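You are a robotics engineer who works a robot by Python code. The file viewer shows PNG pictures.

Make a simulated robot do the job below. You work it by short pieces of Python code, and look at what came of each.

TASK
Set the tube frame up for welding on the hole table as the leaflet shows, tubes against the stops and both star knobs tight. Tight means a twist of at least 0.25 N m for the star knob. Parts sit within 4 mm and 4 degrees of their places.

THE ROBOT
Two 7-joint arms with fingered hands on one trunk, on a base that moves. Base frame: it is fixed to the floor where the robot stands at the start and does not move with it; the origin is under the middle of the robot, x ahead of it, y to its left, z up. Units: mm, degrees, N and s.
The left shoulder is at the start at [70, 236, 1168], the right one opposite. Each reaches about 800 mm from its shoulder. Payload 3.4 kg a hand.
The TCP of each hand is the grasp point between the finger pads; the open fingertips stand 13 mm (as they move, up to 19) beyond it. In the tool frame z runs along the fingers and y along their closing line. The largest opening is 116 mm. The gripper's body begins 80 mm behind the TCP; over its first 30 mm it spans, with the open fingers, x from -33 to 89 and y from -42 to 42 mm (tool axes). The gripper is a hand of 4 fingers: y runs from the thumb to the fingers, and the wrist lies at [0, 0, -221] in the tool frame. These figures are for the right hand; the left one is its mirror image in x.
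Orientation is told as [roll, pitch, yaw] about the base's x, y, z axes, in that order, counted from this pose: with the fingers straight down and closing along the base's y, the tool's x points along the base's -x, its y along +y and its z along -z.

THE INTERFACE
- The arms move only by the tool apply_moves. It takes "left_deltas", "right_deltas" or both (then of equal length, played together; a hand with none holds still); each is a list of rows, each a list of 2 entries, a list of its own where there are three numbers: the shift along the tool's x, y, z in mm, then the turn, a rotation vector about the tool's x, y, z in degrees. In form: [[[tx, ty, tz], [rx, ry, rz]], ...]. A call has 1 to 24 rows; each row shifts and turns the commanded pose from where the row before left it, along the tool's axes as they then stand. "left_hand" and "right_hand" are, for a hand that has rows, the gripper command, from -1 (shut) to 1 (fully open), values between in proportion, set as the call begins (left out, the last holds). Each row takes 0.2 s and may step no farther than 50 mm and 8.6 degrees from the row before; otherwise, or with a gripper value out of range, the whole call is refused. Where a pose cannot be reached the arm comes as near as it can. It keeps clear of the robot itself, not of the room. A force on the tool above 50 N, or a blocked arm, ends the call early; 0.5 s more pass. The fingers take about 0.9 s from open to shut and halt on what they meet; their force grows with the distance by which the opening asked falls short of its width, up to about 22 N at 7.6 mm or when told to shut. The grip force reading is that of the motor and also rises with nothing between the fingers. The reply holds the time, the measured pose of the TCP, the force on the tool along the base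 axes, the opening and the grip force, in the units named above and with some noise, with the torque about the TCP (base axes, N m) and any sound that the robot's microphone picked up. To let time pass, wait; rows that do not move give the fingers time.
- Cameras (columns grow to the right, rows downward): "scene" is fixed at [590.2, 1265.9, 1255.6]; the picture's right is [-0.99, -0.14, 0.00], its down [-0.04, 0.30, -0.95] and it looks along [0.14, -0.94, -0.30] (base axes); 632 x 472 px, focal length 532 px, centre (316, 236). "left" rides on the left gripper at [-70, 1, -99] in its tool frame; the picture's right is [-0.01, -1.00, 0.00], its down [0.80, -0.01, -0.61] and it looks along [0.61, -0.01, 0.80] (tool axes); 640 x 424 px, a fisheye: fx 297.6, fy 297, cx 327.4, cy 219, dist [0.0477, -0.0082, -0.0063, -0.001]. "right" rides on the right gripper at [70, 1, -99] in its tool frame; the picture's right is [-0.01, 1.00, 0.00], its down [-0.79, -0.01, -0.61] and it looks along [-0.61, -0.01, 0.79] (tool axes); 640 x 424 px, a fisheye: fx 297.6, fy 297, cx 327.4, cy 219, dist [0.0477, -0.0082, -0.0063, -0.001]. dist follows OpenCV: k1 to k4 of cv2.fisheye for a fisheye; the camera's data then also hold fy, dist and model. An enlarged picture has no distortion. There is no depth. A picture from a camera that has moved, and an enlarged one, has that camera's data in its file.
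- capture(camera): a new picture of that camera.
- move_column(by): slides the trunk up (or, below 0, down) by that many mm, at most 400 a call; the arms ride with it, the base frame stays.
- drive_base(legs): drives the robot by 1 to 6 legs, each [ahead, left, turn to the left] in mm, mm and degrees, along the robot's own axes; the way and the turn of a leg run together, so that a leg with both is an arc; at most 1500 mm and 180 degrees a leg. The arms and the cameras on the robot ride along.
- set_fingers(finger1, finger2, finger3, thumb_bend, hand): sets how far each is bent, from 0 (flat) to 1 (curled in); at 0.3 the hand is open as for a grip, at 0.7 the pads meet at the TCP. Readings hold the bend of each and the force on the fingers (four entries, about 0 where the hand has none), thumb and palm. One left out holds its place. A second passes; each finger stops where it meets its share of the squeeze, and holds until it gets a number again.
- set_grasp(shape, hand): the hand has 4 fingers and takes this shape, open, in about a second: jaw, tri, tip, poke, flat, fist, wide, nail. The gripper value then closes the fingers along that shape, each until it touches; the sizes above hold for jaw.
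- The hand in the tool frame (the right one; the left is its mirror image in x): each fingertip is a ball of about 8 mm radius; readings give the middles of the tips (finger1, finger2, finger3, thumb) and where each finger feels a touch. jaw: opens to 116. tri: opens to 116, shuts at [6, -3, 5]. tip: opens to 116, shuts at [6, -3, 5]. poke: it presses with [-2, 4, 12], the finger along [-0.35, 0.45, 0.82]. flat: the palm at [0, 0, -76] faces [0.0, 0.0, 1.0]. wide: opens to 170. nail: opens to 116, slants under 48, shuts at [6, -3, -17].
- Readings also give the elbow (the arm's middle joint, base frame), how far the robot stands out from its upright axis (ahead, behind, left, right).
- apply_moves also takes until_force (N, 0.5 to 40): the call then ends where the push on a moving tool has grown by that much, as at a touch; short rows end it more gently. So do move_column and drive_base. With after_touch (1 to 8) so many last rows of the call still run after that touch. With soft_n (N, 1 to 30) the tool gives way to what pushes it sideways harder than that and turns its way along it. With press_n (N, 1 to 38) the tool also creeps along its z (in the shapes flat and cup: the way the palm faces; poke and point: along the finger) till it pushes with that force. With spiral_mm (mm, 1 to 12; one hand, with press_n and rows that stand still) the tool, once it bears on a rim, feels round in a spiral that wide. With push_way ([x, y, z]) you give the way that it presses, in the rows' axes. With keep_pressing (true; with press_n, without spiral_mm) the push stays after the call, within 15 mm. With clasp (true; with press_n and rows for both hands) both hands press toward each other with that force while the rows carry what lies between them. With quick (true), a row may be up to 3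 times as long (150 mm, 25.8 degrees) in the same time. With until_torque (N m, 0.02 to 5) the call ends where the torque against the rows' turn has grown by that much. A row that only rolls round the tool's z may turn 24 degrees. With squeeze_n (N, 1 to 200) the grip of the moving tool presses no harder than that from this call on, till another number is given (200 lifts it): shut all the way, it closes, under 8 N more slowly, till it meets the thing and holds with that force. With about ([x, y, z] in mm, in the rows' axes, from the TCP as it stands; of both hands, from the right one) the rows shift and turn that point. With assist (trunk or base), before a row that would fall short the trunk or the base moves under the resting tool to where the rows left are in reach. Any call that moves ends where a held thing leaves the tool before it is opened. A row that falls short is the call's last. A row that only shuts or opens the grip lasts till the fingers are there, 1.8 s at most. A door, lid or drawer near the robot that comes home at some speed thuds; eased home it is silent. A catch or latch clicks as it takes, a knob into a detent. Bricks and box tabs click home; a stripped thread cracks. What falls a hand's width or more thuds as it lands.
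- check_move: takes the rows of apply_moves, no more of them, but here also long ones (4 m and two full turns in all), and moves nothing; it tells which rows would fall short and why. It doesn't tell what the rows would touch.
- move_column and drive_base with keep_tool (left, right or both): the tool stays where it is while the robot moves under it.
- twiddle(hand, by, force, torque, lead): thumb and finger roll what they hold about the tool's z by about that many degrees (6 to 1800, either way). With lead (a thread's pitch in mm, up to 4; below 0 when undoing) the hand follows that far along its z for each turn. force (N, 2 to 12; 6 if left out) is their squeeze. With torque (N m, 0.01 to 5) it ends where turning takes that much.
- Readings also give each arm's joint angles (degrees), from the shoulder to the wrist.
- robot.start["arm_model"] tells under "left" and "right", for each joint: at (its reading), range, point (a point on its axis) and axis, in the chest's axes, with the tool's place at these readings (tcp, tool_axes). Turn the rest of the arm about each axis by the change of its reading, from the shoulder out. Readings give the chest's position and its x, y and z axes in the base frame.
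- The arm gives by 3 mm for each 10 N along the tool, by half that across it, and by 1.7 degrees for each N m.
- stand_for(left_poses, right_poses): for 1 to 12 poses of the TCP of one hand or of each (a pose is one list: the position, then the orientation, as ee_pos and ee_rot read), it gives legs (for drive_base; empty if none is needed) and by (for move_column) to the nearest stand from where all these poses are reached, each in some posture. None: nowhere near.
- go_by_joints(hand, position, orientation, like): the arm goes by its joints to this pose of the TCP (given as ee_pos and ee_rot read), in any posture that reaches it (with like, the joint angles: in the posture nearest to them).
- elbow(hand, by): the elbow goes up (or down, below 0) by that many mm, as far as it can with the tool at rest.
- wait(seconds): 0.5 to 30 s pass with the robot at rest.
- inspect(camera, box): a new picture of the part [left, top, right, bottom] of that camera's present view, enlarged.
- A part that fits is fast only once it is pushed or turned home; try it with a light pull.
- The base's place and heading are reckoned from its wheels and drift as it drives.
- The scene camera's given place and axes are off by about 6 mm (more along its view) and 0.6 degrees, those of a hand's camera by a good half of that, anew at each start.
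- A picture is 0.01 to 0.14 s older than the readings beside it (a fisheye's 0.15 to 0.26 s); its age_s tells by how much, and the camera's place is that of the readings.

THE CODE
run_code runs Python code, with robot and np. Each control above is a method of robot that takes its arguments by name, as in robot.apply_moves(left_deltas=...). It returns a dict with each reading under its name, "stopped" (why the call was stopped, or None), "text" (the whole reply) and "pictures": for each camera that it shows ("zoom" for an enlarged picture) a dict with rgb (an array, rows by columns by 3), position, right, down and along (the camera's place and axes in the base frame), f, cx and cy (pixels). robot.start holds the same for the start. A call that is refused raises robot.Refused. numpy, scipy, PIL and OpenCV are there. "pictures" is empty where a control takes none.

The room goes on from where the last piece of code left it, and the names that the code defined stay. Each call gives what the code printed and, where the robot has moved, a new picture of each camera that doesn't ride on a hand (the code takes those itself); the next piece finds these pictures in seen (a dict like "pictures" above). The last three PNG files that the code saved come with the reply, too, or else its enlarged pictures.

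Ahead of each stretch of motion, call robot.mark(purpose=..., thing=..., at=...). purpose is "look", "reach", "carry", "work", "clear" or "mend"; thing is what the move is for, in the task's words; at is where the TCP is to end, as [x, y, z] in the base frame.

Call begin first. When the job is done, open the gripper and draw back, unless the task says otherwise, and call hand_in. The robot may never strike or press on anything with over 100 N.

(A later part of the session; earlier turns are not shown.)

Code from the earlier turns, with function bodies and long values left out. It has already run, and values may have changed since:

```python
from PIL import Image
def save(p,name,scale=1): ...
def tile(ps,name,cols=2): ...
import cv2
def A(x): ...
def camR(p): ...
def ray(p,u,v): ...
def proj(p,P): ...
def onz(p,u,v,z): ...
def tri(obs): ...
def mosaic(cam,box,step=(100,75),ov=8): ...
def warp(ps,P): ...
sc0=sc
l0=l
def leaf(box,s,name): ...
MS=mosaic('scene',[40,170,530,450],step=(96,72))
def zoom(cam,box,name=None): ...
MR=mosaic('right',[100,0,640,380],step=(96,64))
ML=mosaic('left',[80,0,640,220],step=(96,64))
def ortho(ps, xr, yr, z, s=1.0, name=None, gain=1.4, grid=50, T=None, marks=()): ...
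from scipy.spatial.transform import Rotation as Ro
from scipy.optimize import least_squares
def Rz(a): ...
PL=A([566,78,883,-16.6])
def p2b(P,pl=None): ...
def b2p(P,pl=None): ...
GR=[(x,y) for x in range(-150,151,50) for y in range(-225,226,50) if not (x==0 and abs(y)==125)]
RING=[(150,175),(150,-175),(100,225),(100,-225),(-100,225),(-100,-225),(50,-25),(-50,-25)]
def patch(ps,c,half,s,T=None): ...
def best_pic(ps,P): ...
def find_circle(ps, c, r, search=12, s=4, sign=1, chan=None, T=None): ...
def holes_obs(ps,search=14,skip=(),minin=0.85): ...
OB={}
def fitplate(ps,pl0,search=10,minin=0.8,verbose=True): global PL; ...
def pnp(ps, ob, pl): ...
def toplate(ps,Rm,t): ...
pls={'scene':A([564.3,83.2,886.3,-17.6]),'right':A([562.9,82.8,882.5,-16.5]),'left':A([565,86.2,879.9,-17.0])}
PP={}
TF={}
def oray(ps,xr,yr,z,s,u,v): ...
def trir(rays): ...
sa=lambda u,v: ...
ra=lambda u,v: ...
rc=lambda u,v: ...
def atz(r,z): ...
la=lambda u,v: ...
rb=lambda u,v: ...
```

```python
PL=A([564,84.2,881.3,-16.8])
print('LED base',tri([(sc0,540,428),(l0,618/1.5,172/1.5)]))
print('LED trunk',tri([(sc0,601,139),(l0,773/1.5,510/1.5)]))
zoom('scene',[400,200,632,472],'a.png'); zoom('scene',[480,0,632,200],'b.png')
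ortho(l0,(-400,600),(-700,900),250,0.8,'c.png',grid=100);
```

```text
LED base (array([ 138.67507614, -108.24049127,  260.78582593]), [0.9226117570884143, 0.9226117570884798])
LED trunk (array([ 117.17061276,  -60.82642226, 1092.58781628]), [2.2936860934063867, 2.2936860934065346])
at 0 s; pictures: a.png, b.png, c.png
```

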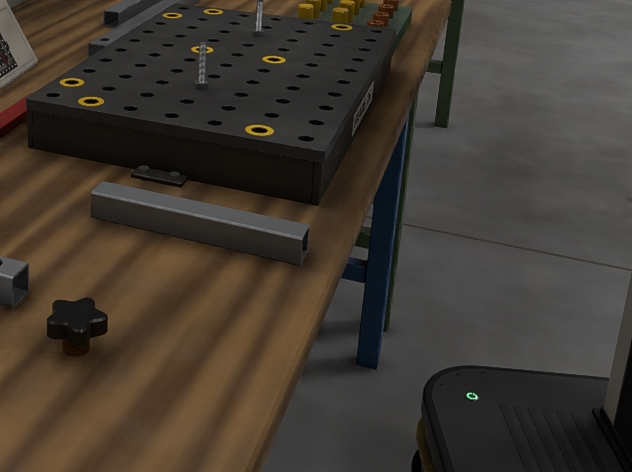

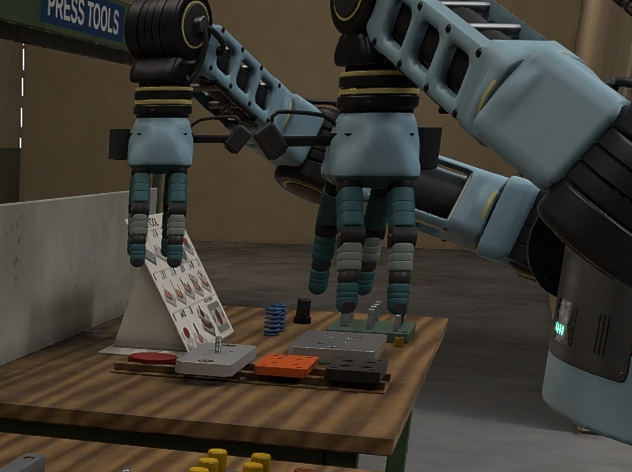

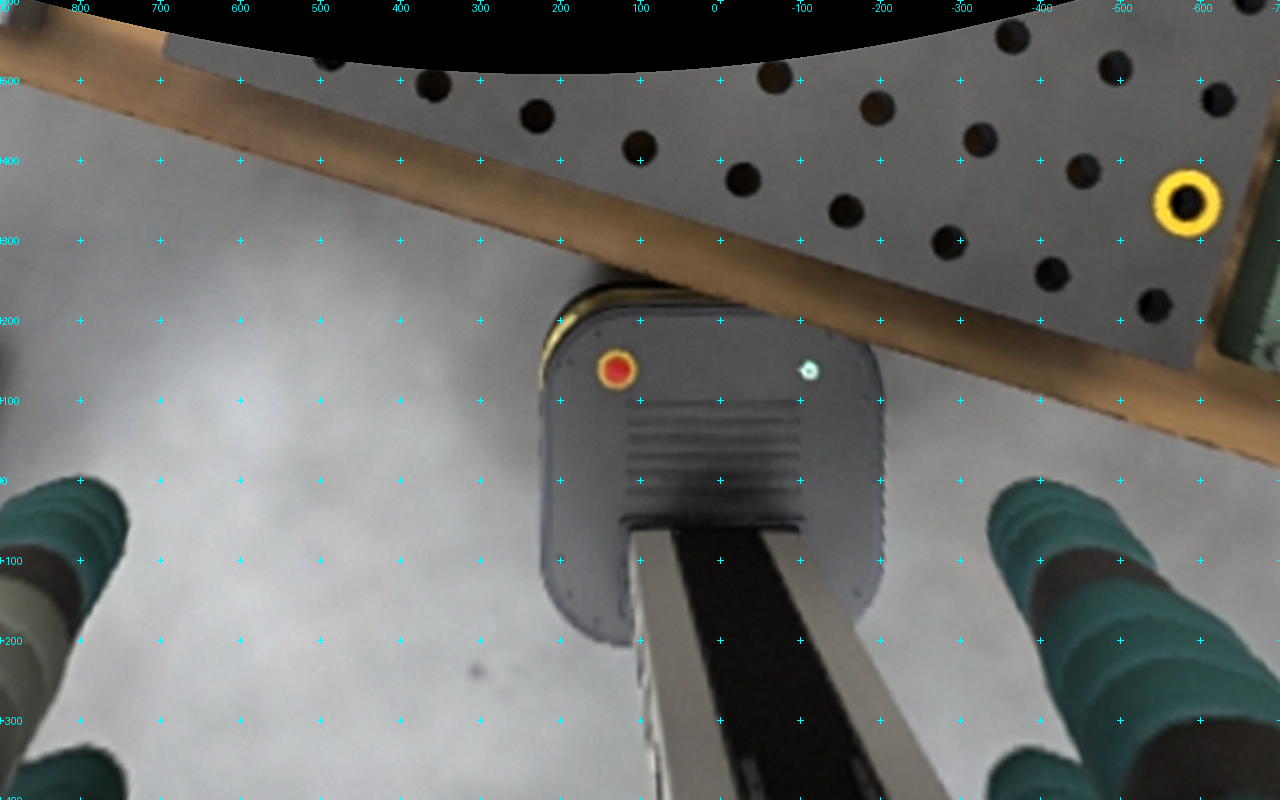

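```python
X,e=trir([oray(MR,(300,1000),(-500,650),887,1.2,525,795),oray(ML,(250,750),(-400,500),887,1.4,73,573)]); print('box corner',X,e,b2p(X))
print('robot in plate',b2p([0,0,0]))
zA=zoom('scene',[400,200,632,472]); print('leg foot',b2p(onz(zA,369,366,0)))
print('left leg',[b2p(onz(sc0,8,440,z)).round() for z in (600,700)])
o,d=ray(sc0,600,172); print('trunk bottom front',[(o+d*(y-o[1])/d[1]).round() for y in (100,50,0)])
o,d=ray(sc0,612,183); print('trunk bottom',[(o+d*(y-o[1])/d[1]).round() for y in (100,50,0)])
ML2=mosaic('left',[0,60,200,424],step=(100,90))
ortho(toplate([l0],*TF['left']),(-1300,100),(-600,1500),X[2]-881,0.6,'a.png',grid=100)
ortho(toplate([l0],*TF['left']),(-1300,100),(-600,1500),-881,0.6,'b.png',grid=100)
zoom('left',[0,60,240,380],'c.png');
```

```text
box corner [  84.4 1110.1  -34.5] [10.6, 10.6] [-755.6481515  843.4944227 -915.8      ]
robot in plate [-515.59171931 -243.62023517 -881.3       ]
leg foot [-149.63928251 -698.76470145 -881.3       ]
left leg [array([ 544.,  638., -281.]), array([ 413.,  714., -181.])]
trunk bottom front [array([ 165.,  100., 1046.]), array([ 147.,   50., 1037.]), array([ 129.,    0., 1028.])]
trunk bottom [array([ 138.,  100., 1024.]), array([ 119.,   50., 1014.]), array([  99.,    0., 1004.])]
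at 0 s; pictures: a.png, b.png, c.png
```

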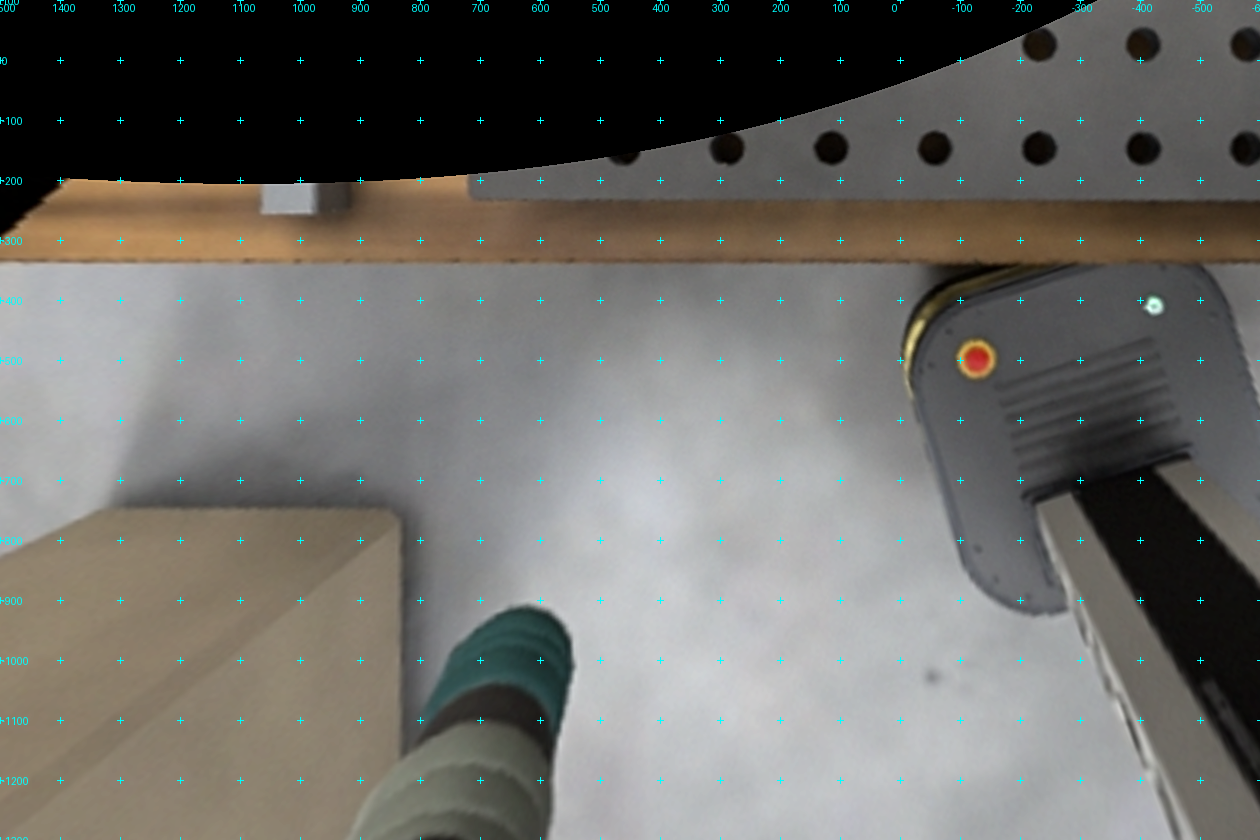

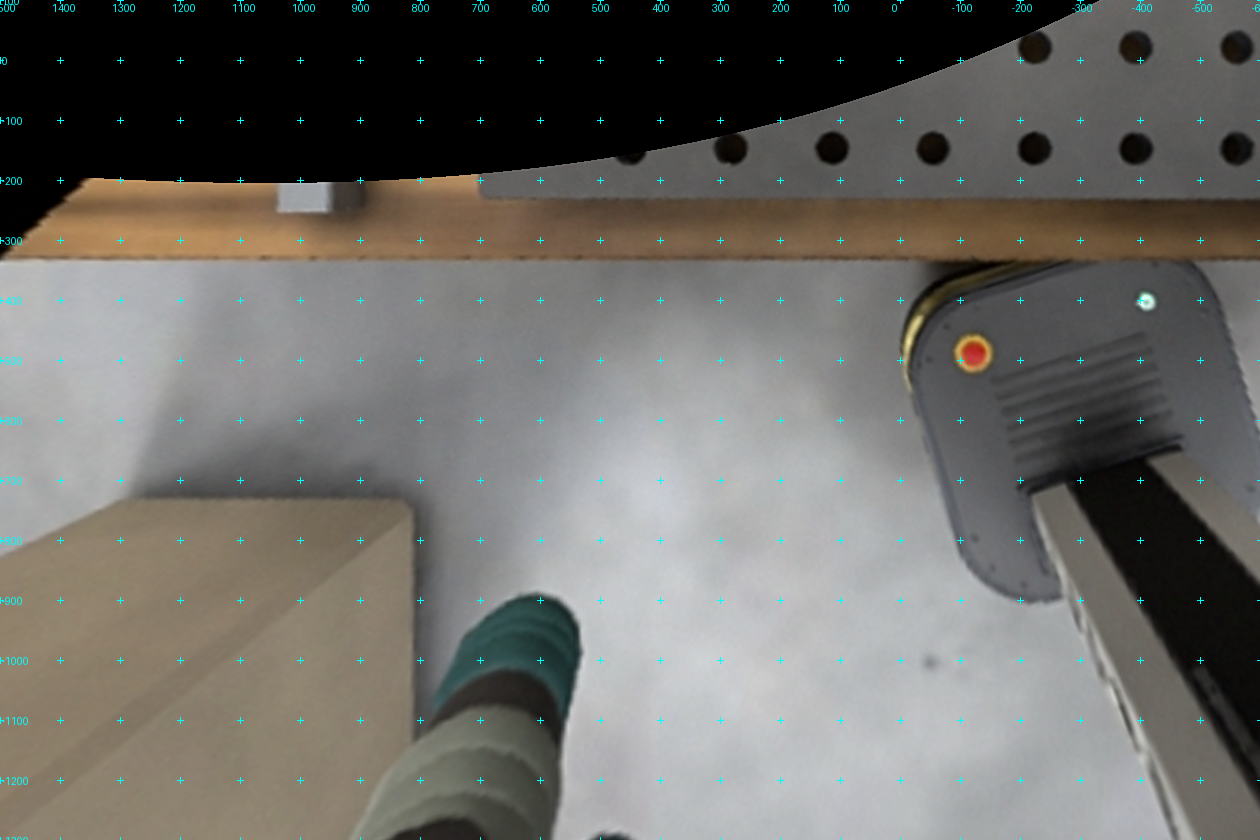

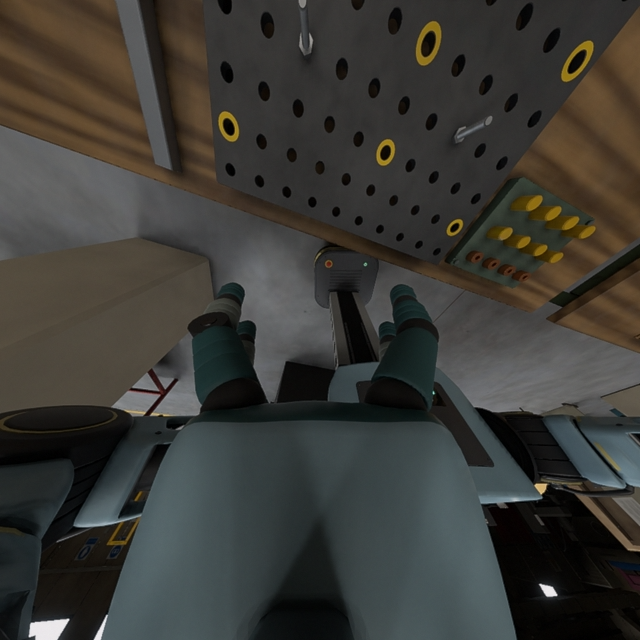

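```python
AM=robot.start['arm_model']
def rotm(ax,a):
    x,y,z=ax; c=np.cos(a); s=np.sin(a); C=1-c
    return np.array([[c+x*x*C,x*y*C-z*s,x*z*C+y*s],[y*x*C+z*s,c+y*y*C,y*z*C-x*s],[z*x*C-y*s,z*y*C+x*s,c+z*z*C]])
ARM={h:dict(at=A(AM[h]['at']),rng=A(AM[h]['range']),pt=A(AM[h]['point']),ax=A(AM[h]['axis'])/np.linalg.norm(AM[h]['axis'],axis=1)[:,None],tcp=A(AM[h]['tcp']),R=A(AM[h]['tool_axes']).T) for h in('left','right')}
def fk(h,q):
    m=ARM[h]; Rm=np.eye(3); t=np.zeros(3); ps=[];axs=[]
    for i in range(7):
        ps.append(Rm@m['pt'][i]+t); axs.append(Rm@m['ax'][i])
        Ri=rotm(m['ax'][i],np.radians(q[i]-m['at'][i])); t=t+Rm@(m['pt'][i]-Ri@m['pt'][i]); Rm=Rm@Ri
    return Rm@m['tcp']+t,Rm@m['R'],A(ps),A(axs)
def ik(h,p,Rt,q0,it=60,mar=3):
    m=ARM[h]; q=A(q0).copy(); lo=m['rng'][:,0]+mar; hi=m['rng'][:,1]-mar
    for k in range(it):
        P,Rm,ps,axs=fk(h,q); e=np.r_[p-P,200*Ro.from_matrix(Rt@Rm.T).as_rotvec()]
        if np.linalg.norm(e)<0.3: break
        J=np.vstack([np.cross(axs,P-ps).T,200*axs.T]); n=np.linalg.norm(e)
        if n>80: e=e*80/n
        w=np.ones(7)
        for _ in range(3):
            Jw=J*w; dq=np.degrees(w*(Jw.T@np.linalg.solve(Jw@Jw.T+60*np.eye(6),e)))
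            bad=((q>=hi)&(dq>0))|((q<=lo)&(dq<0))
            if not bad.any(): break
            w[bad]=0
        q=np.clip(q+dq,lo,hi)
    P,Rm,ps,axs=fk(h,q)
    return q,np.linalg.norm(np.r_[p-P,200*Ro.from_matrix(Rt@Rm.T).as_rotvec()]),ps
R0=np.diag([-1.,1,-1])
def rpy2R(r): return Ro.from_euler('xyz',r,degrees=True).as_matrix()@R0
def R2rpy(Rm): return Ro.from_matrix(Rm@R0.T).as_euler('xyz',degrees=True)
for h in ('left','right'):
    m=ARM[h]; print(h,np.linalg.norm(m['pt'][3]-m['pt'][1]),np.linalg.norm(m['pt'][5]-m['pt'][3]))
def test(h,stand,zc,P,yaw,q0=None,tilt=None):
    p=(A(P)-A([stand[0],stand[1],0]))@Rz(stand[2]); p[2]=P[2]+881.3-zc; p[0]-=4
    Rt=Rz(yaw-stand[2])@R0
    if tilt is not None: Rt=Rz(-stand[2])@Ro.from_rotvec(tilt,degrees=True).as_matrix()@Rz(yaw)@R0
    best=None
    for j7 in (-120,0,120):
        q=ARM[h]['at'].copy(); q[6]=j7
        r=ik(h,p,Rt,q)
        if best is None or r[1]<best[1]-0.5: best=r
    return best
for zc in (1168,1230):
  for d in (250,300,400,500,540,560,575):
    for hh in (0,120):
        q,e,ps=test('right',(0,0,0),zc,(70+d,-236,hh),0); print(zc,d,hh,q.round(),round(e,1),'elbow z',round(ps[3][2]+zc))
```

```text
left 275.02212638258766 304.8287716079308
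right 274.9819812278615 304.8492414292678
1168 250 0 [  81.   76.  -96.  139. -103.   82.  154.] 0.0 elbow z 1151
1168 250 120 [ 99.  76. -86. 139. -79.  96. 154.] 0.0 elbow z 1184
1168 300 0 [  82.   69.  -95.  128. -100.   82.  150.] 0.0 elbow z 1149
1168 300 120 [ 97.  69. -87. 128. -82.  96. 150.] 0.0 elbow z 1186
1168 400 0 [ 83.  55. -93. 103. -96.  83. 139.] 0.1 elbow z 1144
1168 400 120 [  69.   49.  -54.  103.   81. -112.  -42.] 0.1 elbow z 1114
1168 500 0 [ 83.  37. -91.  71. -94.  84. 124.] 0.1 elbow z 1139
1168 500 120 [ 98.  38. -94.  71.  96. -94. -56.] 0.0 elbow z 1201
1168 540 0 [ 83.  28. -90.  52. -93.  84. 115.] 0.0 elbow z 1137
1168 540 120 [ 106.   26. -113.   53.  111.  -87.  -67.] 0.0 elbow z 1229
1168 560 0 [ 83.  20. -89.  39. -93.  84. 109.] 0.0 elbow z 1136
1168 560 120 [ 95.  21. -88.  40. -90.  96. 109.] 0.1 elbow z 1192
1168 575 0 [ 83.  11. -89.  21. -92.  84. 100.] 0.1 elbow z 1137
1168 575 120 [ 95.  12. -88.  23. -91.  96. 101.] 0.1 elbow z 1193
1230 250 0 [  73.   72. -101.  134. -113.   75.  155.] 0.0 elbow z 1193
1230 250 120 [ 90.  77. -91. 141. -91.  89. 154.] 0.2 elbow z 1229
1230 300 0 [  74.   66.  -98.  123. -108.   75.  150.] 0.0 elbow z 1189
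1230 300 120 [ 89.  70. -91. 129. -91.  89. 150.] 0.0 elbow z 1229
1230 400 0 [  76.   52.  -95.   99. -101.   76.  138.] 0.0 elbow z 1182
1230 400 120 [ 89.  56. -90. 104. -91.  89. 139.] 0.0 elbow z 1227
1230 500 0 [ 76.  35. -92.  66. -96.  77. 122.] 0.0 elbow z 1174
1230 500 120 [ 89.  38. -89.  73. -91.  90. 124.] 0.0 elbow z 1225
1230 540 0 [ 77.  24. -90.  46. -95.  78. 112.] 0.1 elbow z 1170
1230 540 120 [ 88.  29. -89.  55. -91.  90. 116.] 0.0 elbow z 1225
1230 560 0 [ 77.  15. -89.  28. -94.  78. 104.] 0.1 elbow z 1169
1230 560 120 [ 89.  22. -89.  42. -91.  90. 110.] 0.1 elbow z 1225
1230 575 0 [ 77.   4. -89.   7. -92.  77.  93.] 8.7 elbow z 1170
1230 575 120 [ 89.  14. -89.  27. -92.  90. 103.] 0.1 elbow z 1226
at 0 s; pictures: none, as the robot has not moved
```

```python
RACK=[(x,y) for x in (-18.8,-74.9) for y in (-346.1,-402.1,-458,-514)]
def table(h,stand,zc,Ps,yaws):
    for P in Ps:
        s=''
        for yw in yaws:
            p=(A(P)-A([stand[0],stand[1],0]))@Rz(stand[2]); p[2]=P[2]+881.3-zc; p[0]-=4
            # follow the start branch by interpolation
            q=ARM[h]['at'].copy(); P0,Rs,_,_=fk(h,q)
            for k in np.linspace(0,1,9)[1:]:
                q,e,ps=ik(h,P0+(p-P0)*k,Rz((yw-stand[2])*k)@R0,q,it=25)
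            s+=f' | y{yw} e{e:.0f} {q.round().astype(int).tolist()}'
        print(P,s)
table('right',(-465,106,16.8),1168,[(x,y,-14) for x,y in (RACK[0],RACK[3],RACK[4],RACK[7])]+[(x,y,25) for x,y in RING]+[(-100,-225,120),(150,175,120)],(90,135,180))
```

```text
(-18.8, -346.1, -14)  | y90 e0 [77, 109, -95, 103, -90, 73, 11] | y135 e0 [76, 109, -94, 103, -90, 72, -34] | y180 e0 [76, 109, -94, 103, -90, 72, -79]
(-18.8, -514, -14)  | y90 e0 [84, 102, -102, 62, -80, 75, -24] | y135 e0 [84, 102, -102, 62, -80, 74, -69] | y180 e0 [83, 102, -102, 62, -80, 74, -114]
(-74.9, -346.1, -14)  | y90 e0 [78, 120, -98, 114, -92, 71, 11] | y135 e0 [77, 120, -97, 114, -92, 71, -34] | y180 e0 [77, 120, -97, 114, -92, 71, -79]
(-74.9, -514, -14)  | y90 e0 [87, 114, -104, 75, -85, 75, -23] | y135 e0 [87, 114, -104, 75, -85, 75, -68] | y180 e0 [87, 114, -103, 75, -85, 75, -113]
(150, 175, 25)  | y90 e0 [84, 11, -88, 46, -95, 87, 52] | y135 e0 [84, 11, -87, 46, -95, 87, 7] | y180 e0 [84, 11, -87, 46, -95, 88, -38]
(150, -175, 25)  | y90 e0 [81, 66, -85, 77, -93, 86, 28] | y135 e0 [80, 66, -84, 77, -93, 86, -17] | y180 e0 [80, 66, -84, 77, -93, 86, -62]
(100, 225, 25)  | y90 e0 [84, 8, -88, 54, -95, 88, 63] | y135 e0 [84, 8, -88, 54, -95, 88, 18] | y180 e0 [84, 8, -88, 54, -96, 88, -27]
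(100, -225, 25)  | y90 e0 [80, 81, -85, 90, -92, 85, 26] | y135 e0 [79, 81, -85, 90, -92, 85, -19] | y180 e0 [79, 81, -84, 90, -92, 85, -64]
(-100, 225, 25)  | y90 e0 [83, 18, -91, 104, -97, 89, 103] | y135 e0 [82, 18, -90, 104, -98, 90, 58] | y180 e0 [82, 18, -89, 104, -98, 90, 13]
(-100, -225, 25)  | y90 e0 [78, 120, -91, 138, -94, 79, 35] | y135 e0 [77, 120, -90, 138, -94, 78, -10] | y180 e0 [77, 120, -90, 138, -94, 78, -55]
(50, -25, 25)  | y90 e0 [80, 63, -85, 107, -96, 87, 61] | y135 e0 [79, 63, -84, 107, -96, 88, 16] | y180 e0 [78, 63, -84, 107, -96, 88, -29]
(-50, -25, 25)  | y90 e0 [78, 73, -86, 131, -97, 87, 75] | y135 e0 [76, 73, -84, 131, -98, 87, 30] | y180 e0 [75, 73, -83, 131, -98, 88, -15]
(-100, -225, 120)  | y90 e0 [94, 119, -81, 137, -82, 100, 35] | y135 e0 [93, 119, -80, 137, -82, 100, -10] | y180 e0 [92, 119, -79, 137, -81, 99, -55]
(150, 175, 120)  | y90 e0 [93, 11, -85, 45, -92, 97, 51] | y135 e0 [93, 11, -84, 45, -92, 97, 6] | y180 e0 [93, 11, -84, 45, -93, 97, -39]
at 0 s; pictures: none, as the robot has not moved
```

```python
print(np.std([p['position'] for p in MR],0),np.std([p['along'] for p in MR],0))
from scipy.spatial.transform import Slerp
ST={'r':robot.start}
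def upd(r,show=True):
    ST['r']={**ST['r'],**{k:v for k,v in r.items() if k not in('pictures',)}}
    if r.get('stopped'): print('STOPPED:',r['stopped'])
    return r
def bpose(h): r=ST['r']; return A(r[h+'_ee_pos']),rpy2R(r[h+'_ee_rot'])
def ppose(h):
    p,Rm=bpose(h); return b2p(p),Rz(-PL[3])@Rm
def YR(yaw,tilt=None):
    Rm=Rz(yaw)@R0
    return Rm if tilt is None else Ro.from_rotvec(tilt,degrees=True).as_matrix()@Rm
def st(h,full=False):
    r=ST['r']; p,Rm=ppose(h)
    print(f"t={r['t']} {h}: plate pos {p.round(1)} rpy {R2rpy(Rm).round(1)} F {(A(r[h+'_force'])@Rz(PL[3])).round(1)} T {(A(r[h+'_torque'])@Rz(PL[3])).round(2)} w {r[h+'_width']} g {r[h+'_grasp_force']} ff {r[h+'_finger forces']} q {np.round(r[h+'_joint angles']).astype(int).tolist()}")
    if full: print('  tips',r[h+'_fingertips'],'bend',r[h+'_bend'],'chest',r['chest position'])
def dense(p0,Rm0,wps,rad=30):
    Ps=[A(p0)]+[A(w[0]) for w in wps]; Rs=[Rm0]
    for w in wps: Rs.append(Rs[-1] if w[1] is None else w[1])
    n=len(Ps)-1; us=[];pts=[]
    L=[np.linalg.norm(Ps[i+1]-Ps[i]) for i in range(n)]
    fr=[0]*(n+1); bk=[0]*(n+1)
    for i in range(1,n):
        rr=wps[i-1][2] if len(wps[i-1])>2 else rad
        r_=min(rr,L[i-1]*(0.5 if i>1 else 0.9),L[i]*(0.5 if i<n-1 else 0.9)); bk[i]=r_/max(L[i-1],1e-6); fr[i]=r_/max(L[i],1e-6)
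    for i in range(n):
        for t in np.linspace(fr[i],1-bk[i+1],40): us.append(i+t); pts.append(Ps[i]+(Ps[i+1]-Ps[i])*t)
        if i<n-1 and bk[i+1]>0:
            a=Ps[i+1]+(Ps[i]-Ps[i+1])*bk[i+1]; b=Ps[i+1]+(Ps[i+2]-Ps[i+1])*fr[i+1]
            for t in np.linspace(0,1,22)[1:-1]:
                pts.append((1-t)**2*a+2*t*(1-t)*Ps[i+1]+t*t*b); us.append((1-t)**2*(i+1-bk[i+1])+2*t*(1-t)*(i+1)+t*t*(i+1+fr[i+1]))
    sl=Slerp(np.arange(n+1),Ro.from_matrix(Rs)); return A(pts),A(us),sl
def plan(h,wps,step=42,ang=7.5,n=None,rad=30,start=None,minn=2):
    p0,Rm0=start or ppose(h); pts,us,sl=dense(p0,Rm0,wps,rad); us=np.clip(us,0,len(wps)); rs=sl(us)
    dl=np.linalg.norm(np.diff(pts,axis=0),axis=1); da=np.degrees((rs[1:]*rs[:-1].inv()).magnitude())
    c=np.r_[0,np.cumsum(np.maximum(dl/step,da/ang)+1e-9)]
    def prof(N):
        w=np.ones(N)
        if N>=3: w[0]=0.55; w[-1]=0.4
        if N>=5: w[-2]=0.75; w[-1]=0.3
        return w
    N=minn
    while prof(N).sum()<c[-1]: N+=1
    if n: N=max(N,n)
    w=prof(N); s=np.cumsum(w)/w.sum()*c[-1]
    P=np.stack([np.interp(s,c,pts[:,k]) for k in range(3)],1); RR=sl(np.clip(np.interp(s,c,us),0,len(wps))).as_matrix()
    rows=[]; p,Rm=p0,Rm0
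    for a,b in zip(P,RR):
        rows.append([(Rm.T@(a-p)).round(3).tolist(),Ro.from_matrix(Rm.T@b).as_rotvec(degrees=True).round(3).tolist()]); p,Rm=a,b
    return rows
def gv(w): return float(np.clip(w/58-1,-1,1))
def run(h,rows,w=None,**kw):
    r=None
    for i in range(0,len(rows),24):
        a={h+'_deltas':rows[i:i+24]}
        if w is not None and i==0: a[h+'_hand']=gv(w)
        r=upd(robot.apply_moves(**a,**kw))
        if r['stopped']: break
    return r
def go(h,wps,w=None,step=42,ang=7.5,rad=30,n=None,chk=True,**kw):
    rows=plan(h,wps,step,ang,n,rad)
    if chk:
        c=robot.check_move(**{h+'_deltas':rows[:24]}); ST['chk']=c
        if not chk_ok(c): print('CHECK:',c['text']); raise Exception('not reachable')
    r=run(h,rows,w,**kw); st(h); return r
Z=[[0,0,0],[0,0,0]]
def mark(purpose,thing,P): robot.mark(purpose=purpose,thing=thing,at=p2b(P).round().tolist())
c=robot.check_move(right_deltas=[[[10,0,0],[0,0,0]]]); print(c)
c=robot.check_move(right_deltas=[[[-400,0,0],[0,0,0]]]); print(c)
mark('reach','first stop',[-18.8,-346,30])
r=upd(robot.drive_base(legs=[[150,319,0]])); print(r['text'])
```

```text
[2.27373675e-13 8.52651283e-14 4.54747351e-13] [1.11022302e-16 3.46944695e-18 7.77156117e-16]
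{'stopped': None, 'text': 'every row is in reach\nright fingertips at the last pose, as now bent (base frame): [[484.0, -81.0, 1151.0], [522.0, -81.0, 1151.0], [522.0, -213.0, 1151.0], [484.0, -213.0, 1151.0]]', 'every row is in reach': '', 'right fingertips at the last pose, as now bent (base frame)': [[484.0, -81.0, 1151.0], [522.0, -81.0, 1151.0], [522.0, -213.0, 1151.0], [484.0, -213.0, 1151.0]], 'pictures': {}}
{'stopped': None, 'text': 'right hand would fall short: row 1 (row 1: the arm is stretched; short by 310.0 mm and 0.0 degrees; no clear posture reaches the last pose from here; it does with the base 450.0 mm ahead and 0.0 to the left; with assist the robot looks for a place from which the rows are in reach)\nright fingertips at the last pose, as now bent (base frame): [[894.0, -81.0, 1151.0], [932.0, -81.0, 1151.0], [932.0, -213.0, 1151.0], [894.0, -213.0, 1151.0]]', 'right hand would fall short': 'row 1 (row 1: the arm is stretched; short by 310.0 mm and 0.0 degrees; no clear posture reaches the last pose from here; it does with the base 450.0 mm ahead and 0.0 to the left; with assist the robot looks for a place from which the rows are in reach)', 'right fingertips at the last pose, as now bent (base frame)': [[894.0, -81.0, 1151.0], [932.0, -81.0, 1151.0], [932.0, -213.0, 1151.0], [894.0, -213.0, 1151.0]], 'pictures': {}}
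t: 3.0
left_ee_pos: [516.3, 508.3, 1153.1]
left_ee_rot: [0.0, 0.1, -0.1]
left_force: [-0.5, 0.3, 0.2]
left_torque: [-0.02, 0.02, 0.01]
left_width: 115.9
left_grasp_force: 0.0
left_shape: jaw
left_bend: [0.3, 0.3, 0.3, 0.3]
left_finger forces: [0.0, 0.1, 0.1, 0.0, 0.0, 0.0]
left_fingertips: [[-19.1, 66.1, 5.3], [19.7, 66.7, 4.6], [19.2, -65.8, 4.6], [-18.9, -66.5, 5.2]]
left_joint angles: [107.0, 51.0, -69.3, 114.1, -64.3, 115.2, -19.0]
left_elbow: [400.2, 754.3, 1232.7]
right_ee_pos: [663.2, 176.7, 1156.4]
right_ee_rot: [-0.1, 0.1, 0.0]
right_force: [0.2, -0.7, 0.5]
right_torque: [-0.02, -0.01, -0.02]
right_width: 115.9
right_grasp_force: 0.1
right_shape: jaw
right_bend: [0.3, 0.3, 0.3, 0.3]
right_finger forces: [0.0, 0.0, 0.1, 0.1, 0.0, 0.0]
right_fingertips: [[19.6, 65.9, 5.1], [-19.8, 65.7, 4.8], [-19.6, -67.1, 5.4], [19.3, -66.1, 5.4]]
right_joint angles: [107.2, 27.7, -77.0, 73.7, -80.3, 114.1, 139.8]
right_elbow: [460.8, -17.9, 1249.3]
trunk travel left (down, up): [-675.0, 265.0]
robot x, y, heading: [151.5, 323.5, 0.0]
stands out: [564.0, 263.0, 502.0, 411.0]
chest position: [152.2, 322.0, 1167.9]
chest axes: [[1.0, 0.0002, -0.0026], [-0.0002, 1.0, 0.0], [0.0026, 0.0, 1.0]]
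at 3 s; pictures: scene
```

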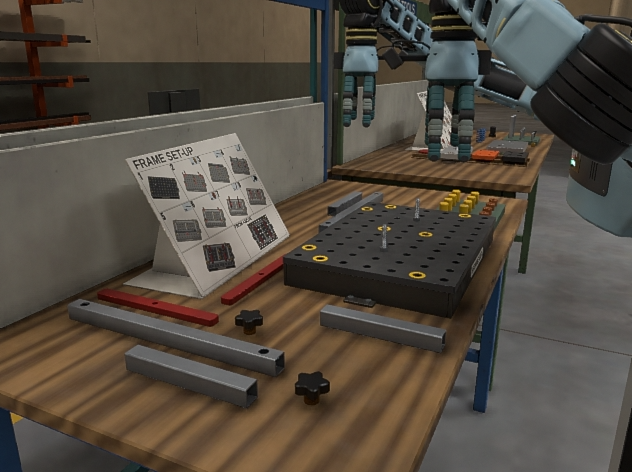

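```python
def chk_ok(c): return 'every row is in reach' in c['text']
def warp(ps,P):
    if isinstance(ps,dict): ps=[ps]
    out=np.zeros(P.shape[:2]+(3,),'uint8'); best=np.full(P.shape[:2],-1.)
    sub=P[::max(1,P.shape[0]//24),::max(1,P.shape[1]//24)]
    for p in ps:
        h,w=p['rgb'].shape[:2]
        if len(ps)>1:
            u=proj(p,sub)
            if not ((u[...,0]>-w*.4)&(u[...,0]<w*1.4)&(u[...,1]>-h*.4)&(u[...,1]<h*1.4)).any(): continue
        uv=(proj(p,P)-0.5).astype('float32')
        m=np.minimum(np.minimum(uv[...,0],w-1-uv[...,0]),np.minimum(uv[...,1],h-1-uv[...,1]))
        k=(m>best)&(m>=0)
        if not k.any(): continue
        uv=np.clip(uv,-10,5000)
        im=cv2.remap(p['rgb'].astype('uint8'),uv[...,0],uv[...,1],cv2.INTER_CUBIC)
        out[k]=im[k]; best[k]=m[k]
    return out
# hand-eye: HE[h]=(rotvec deg, shift) correction in the camera's own axes
HE={'left':np.zeros(6),'right':np.zeros(6)}
def cover(cam,full,Pb,size=130):
    uv=proj(full,Pb); Hd,Wd=full['rgb'].shape[:2]
    uv=uv[(uv[:,0]>0)&(uv[:,0]<Wd)&(uv[:,1]>0)&(uv[:,1]<Hd)]
    stp=size*0.8; cells={(int(u//stp),int(v//stp)) for u,v in uv}
    return [zoom(cam,[i*stp-size*.1,j*stp-size*.1,i*stp+size*.9,j*stp+size*.9]) for i,j in sorted(cells)]
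def setcam(ps,C,Rc):
    out=[]
    for p in ps:
        q=dict(p); q['position']=C; q['right'],q['down'],q['along']=Rc.T; out.append(q)
    return out
IDT=lambda P:A(P)
def cam_pred(h,full,pl=None):
    pl=PL if pl is None else pl
    Rc=camR(full); C=A(full['position'])+Rc@HE[h][3:]; Rc=Rc@Ro.from_rotvec(HE[h][:3],degrees=True).as_matrix()
    return b2p(C,pl),Rz(-pl[3])@Rc
CAL=[]; STAND=[1]; HIDE=set()
def look(h,extra=(),search=8,rec=True,size=130,minin=0.85,quiet=False):
    full=robot.capture(camera=h)['pictures'][h]
    pts=[[x,y,0] for x,y in GR]+[list(e) for e in extra]
    ps=cover(h,full,p2b(pts),size)
    C,Rc=cam_pred(h,full); Cp,Rp=C,Rc; cur=setcam(ps,C,Rc); ok=False
    for sr in (search,2):
        G=[];B=[]
        for g in GR:
            if g in HIDE: continue
            d=A([g[0],g[1],0])-C
            if -d[2]/np.linalg.norm(d)<0.28: continue
            if g in RING: f=find_circle(cur,[g[0],g[1],0],15,sr,sign=-1,chan=[.5,.5,-1],T=IDT)
            else: f=find_circle(cur,[g[0],g[1],0],8.1,sr,T=IDT)
            if f is None or f[2]<minin or abs(f[1]-(15 if g in RING else 8.1))>0.6: continue
            G.append([g[0],g[1],0.3 if g in RING else 0]); B.append(f[0])
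        if len(G)<5: break
        G=A(G); e=(A(B)-C)@Rc; e/=np.linalg.norm(e,axis=1)[:,None]
        def res(q):
            d=(G-C-q[3:])@(Rc@Ro.from_rotvec(q[:3],degrees=True).as_matrix()); d/=np.linalg.norm(d,axis=1)[:,None]
            return np.r_[((d-e)*300).ravel(),q[:3]*0.05,q[3:]*0.005]
        f=least_squares(res,np.zeros(6),loss='soft_l1',f_scale=0.1)
        C=C+f.x[3:]; Rc=Rc@Ro.from_rotvec(f.x[:3],degrees=True).as_matrix(); cur=setcam(ps,C,Rc); ok=True
    if ok:
        rms=np.sqrt((f.fun[:-6]**2).mean())
        if not quiet: print(f'look {h}: {len(G)} holes rms {rms:.2f} cam {C.round(1)} vs pred {(C-Cp).round(2)} rot {Ro.from_matrix(Rc@Rp.T).as_rotvec(degrees=True).round(2)}')
        if rec: CAL.append(dict(h=h,stand=STAND[0],Cb=A(full['position']),Rb=camR(full),C=C,Rc=Rc,G=G,e=e,tool=bpose(h)))
    else: print('look: too few holes',len(G))
    return dict(ps=cur,full=setcam([full],C,Rc)[0],C=C,Rc=Rc,ok=ok,pred=setcam(ps,Cp,Rp))
vr=look('right',search=14); vl=look('left',search=14)
save(vr['full'],'a.png',1.5); save(vl['full'],'b.png',1.5)
```

```text
look right: 42 holes rms 0.05 cam [  1.3  99.2 371.7] vs pred [-0.12  2.63 -1.2 ] rot [-0.14  0.09 -0.43]
look left: 55 holes rms 0.03 cam [-98.1 413.7 370.9] vs pred [ 3.25  0.43 -0.19] rot [-0.08 -0.06 -0.11]
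at 3 s; pictures: a.png, b.png
```

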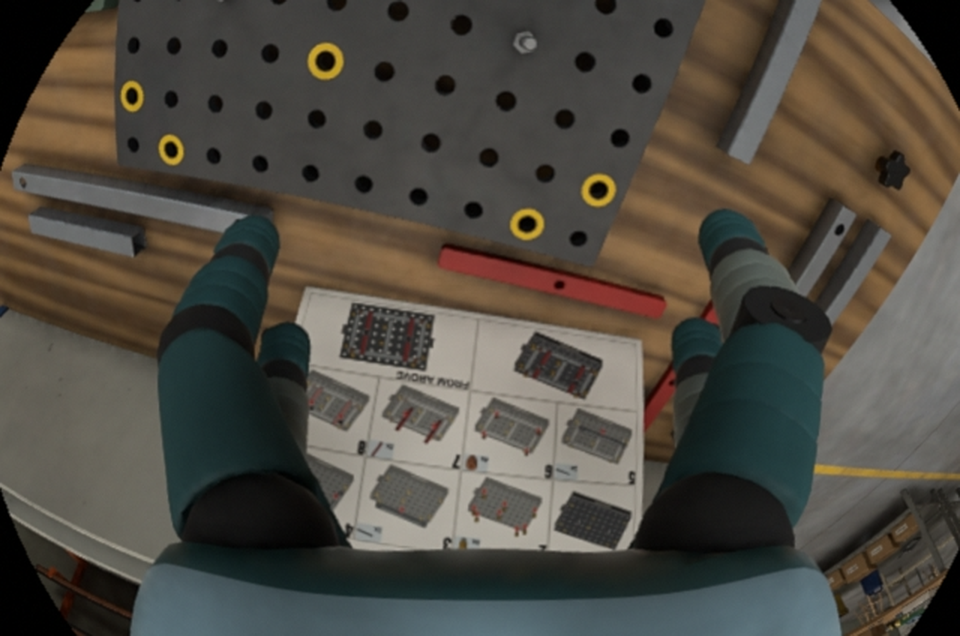

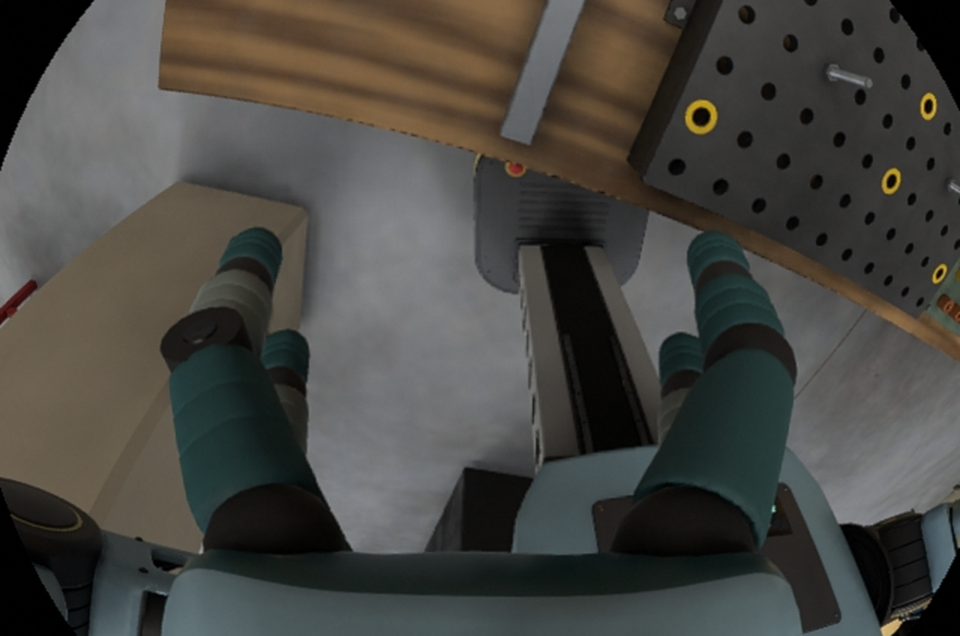

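```python
ex=[[x,y,-40] for x in range(-200,450,50) for y in range(-550,700,50)]
full=robot.capture(camera='right')['pictures']['right']
V1=setcam(cover('right',full,p2b(ex),110),vr['C'],vr['Rc'])
ortho(V1,(-220,480),(80,720),-33.6,2,'a.png',gain=1.5)
ortho(V1,(150,400),(-560,-40),-33.6,2.6,'b.png',gain=1.5)
z=zoom('right',[220,195,300,255]); Image.fromarray(z['rgb'][::-1,::-1]).resize((1280,int(1280*z['rgb'].shape[0]/z['rgb'].shape[1])),Image.LANCZOS).save('c.png')
```

```text
at 3 s; pictures: a.png, b.png, c.png
```

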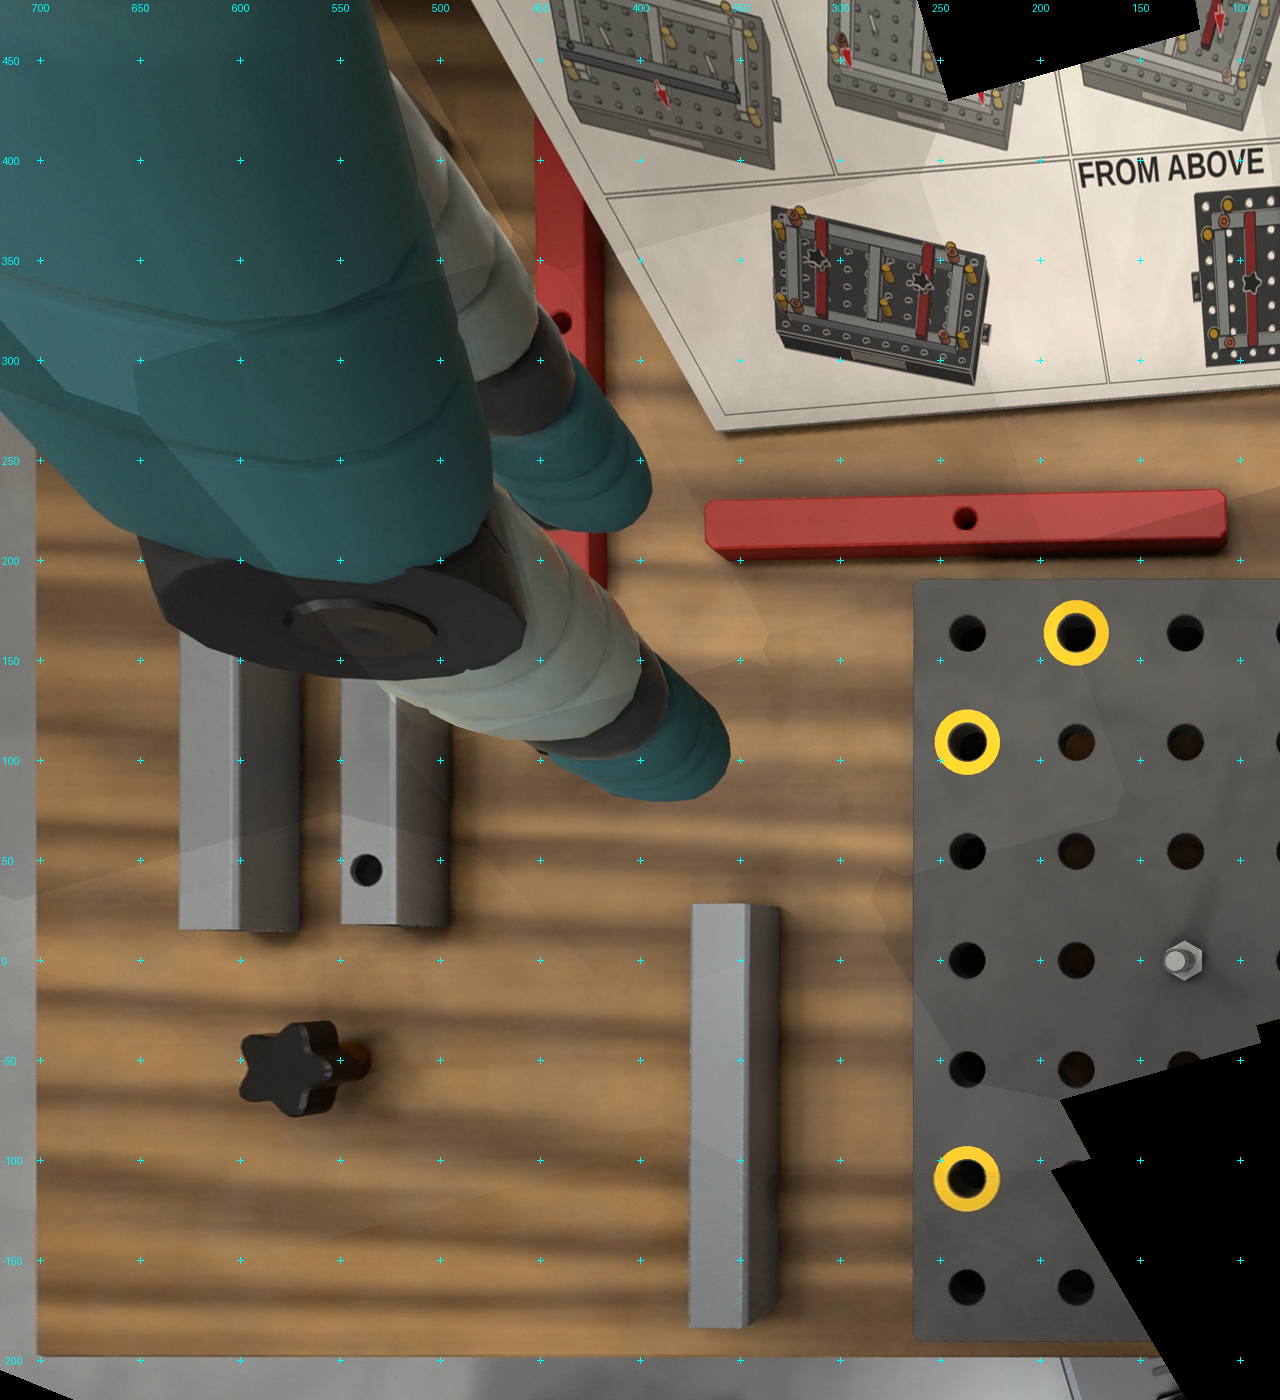

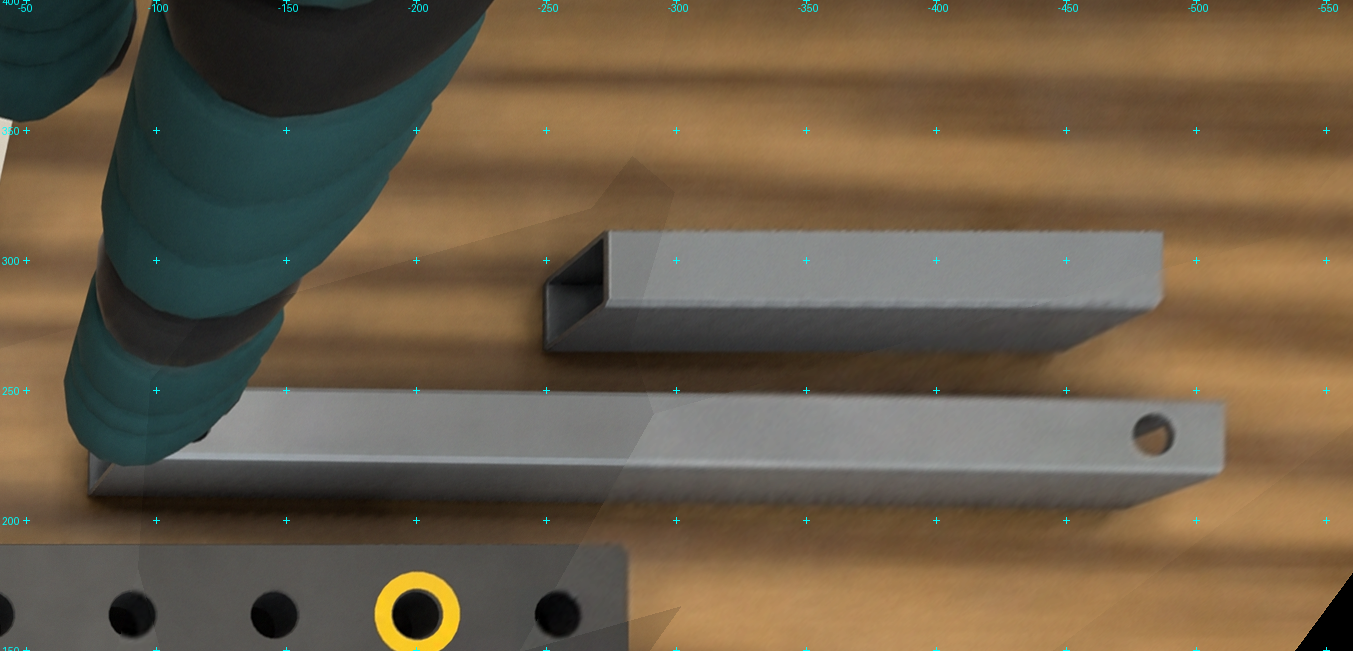

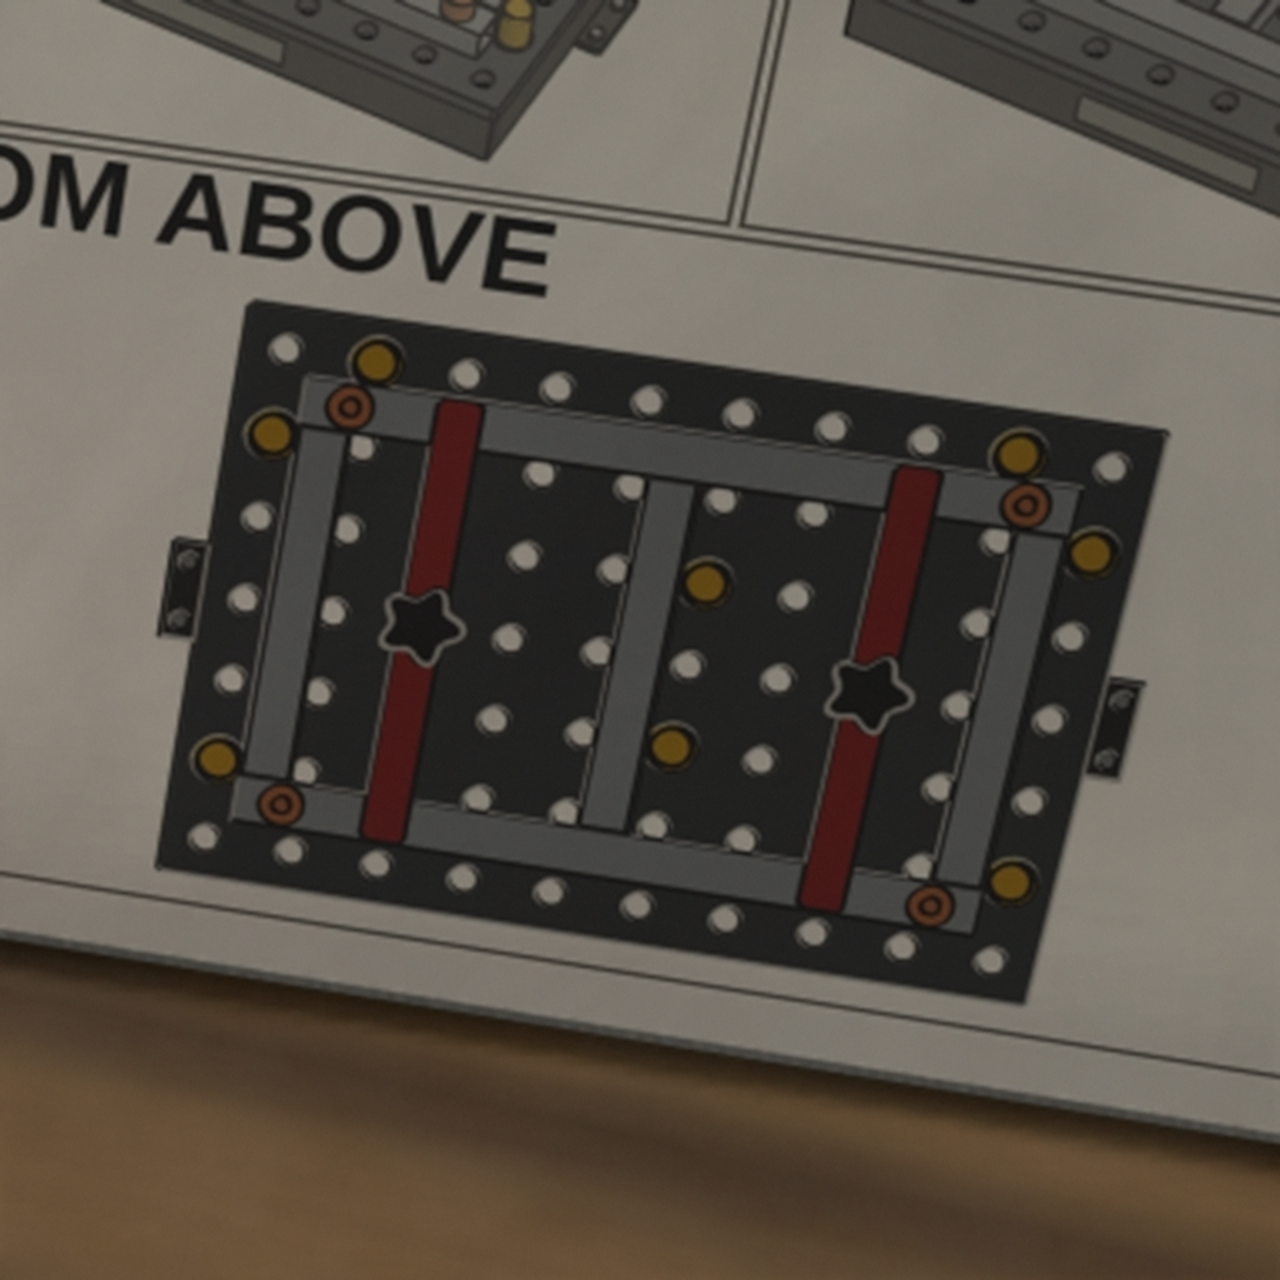

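```python
mark('reach','first stop',[-18.8,-346,60])
r=upd(robot.set_grasp(shape='tri',hand='right')); st('right',True)
def go2(wl,wr,lw=None,rw=None,step=42,ang=7.5,**kw):
    a=plan('left',wl,step,ang); b=plan('right',wr,step,ang); n=max(len(a),len(b))
    a=plan('left',wl,step,ang,n); b=plan('right',wr,step,ang,n)
    c=robot.check_move(left_deltas=a[:24],right_deltas=b[:24])
    if not chk_ok(c): print('CHECK:',c['text']); raise Exception('not reachable')
    for i in range(0,n,24):
        k=dict(left_deltas=a[i:i+24],right_deltas=b[i:i+24])
        if i==0 and lw is not None: k['left_hand']=gv(lw)
        if i==0 and rw is not None: k['right_hand']=gv(rw)
        r=upd(robot.apply_moves(**k,**kw))
        if r['stopped']: break
    st('left'); st('right'); return r
save(robot.capture(camera='right')['pictures']['right'],'a.png',1.5)
zoom('scene',[320,20,410,140],'b.png')
```

```text
t=3.9 right: plate pos [ 68.6 117.7 274.9] rpy [-0.1  0.2 16.8] F [0.4 0.4 0.1] T [-0.01 -0.    0.  ] w 115.9 g 0.1 ff [0.0, 0.0, 0.0, 0.0, 0.1, 0.1] q [107, 28, -77, 74, -80, 114, 140]
  tips [[19.6, 65.9, 5.1], [-19.8, 65.7, 4.8], [-19.6, -67.1, 5.4], [19.3, -66.1, 5.4]] bend [0.3, 0.3, 0.3, 0.3] chest [152.6, 322.4, 1167.9]
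at 4 s; pictures: scene, a.png, b.png
```

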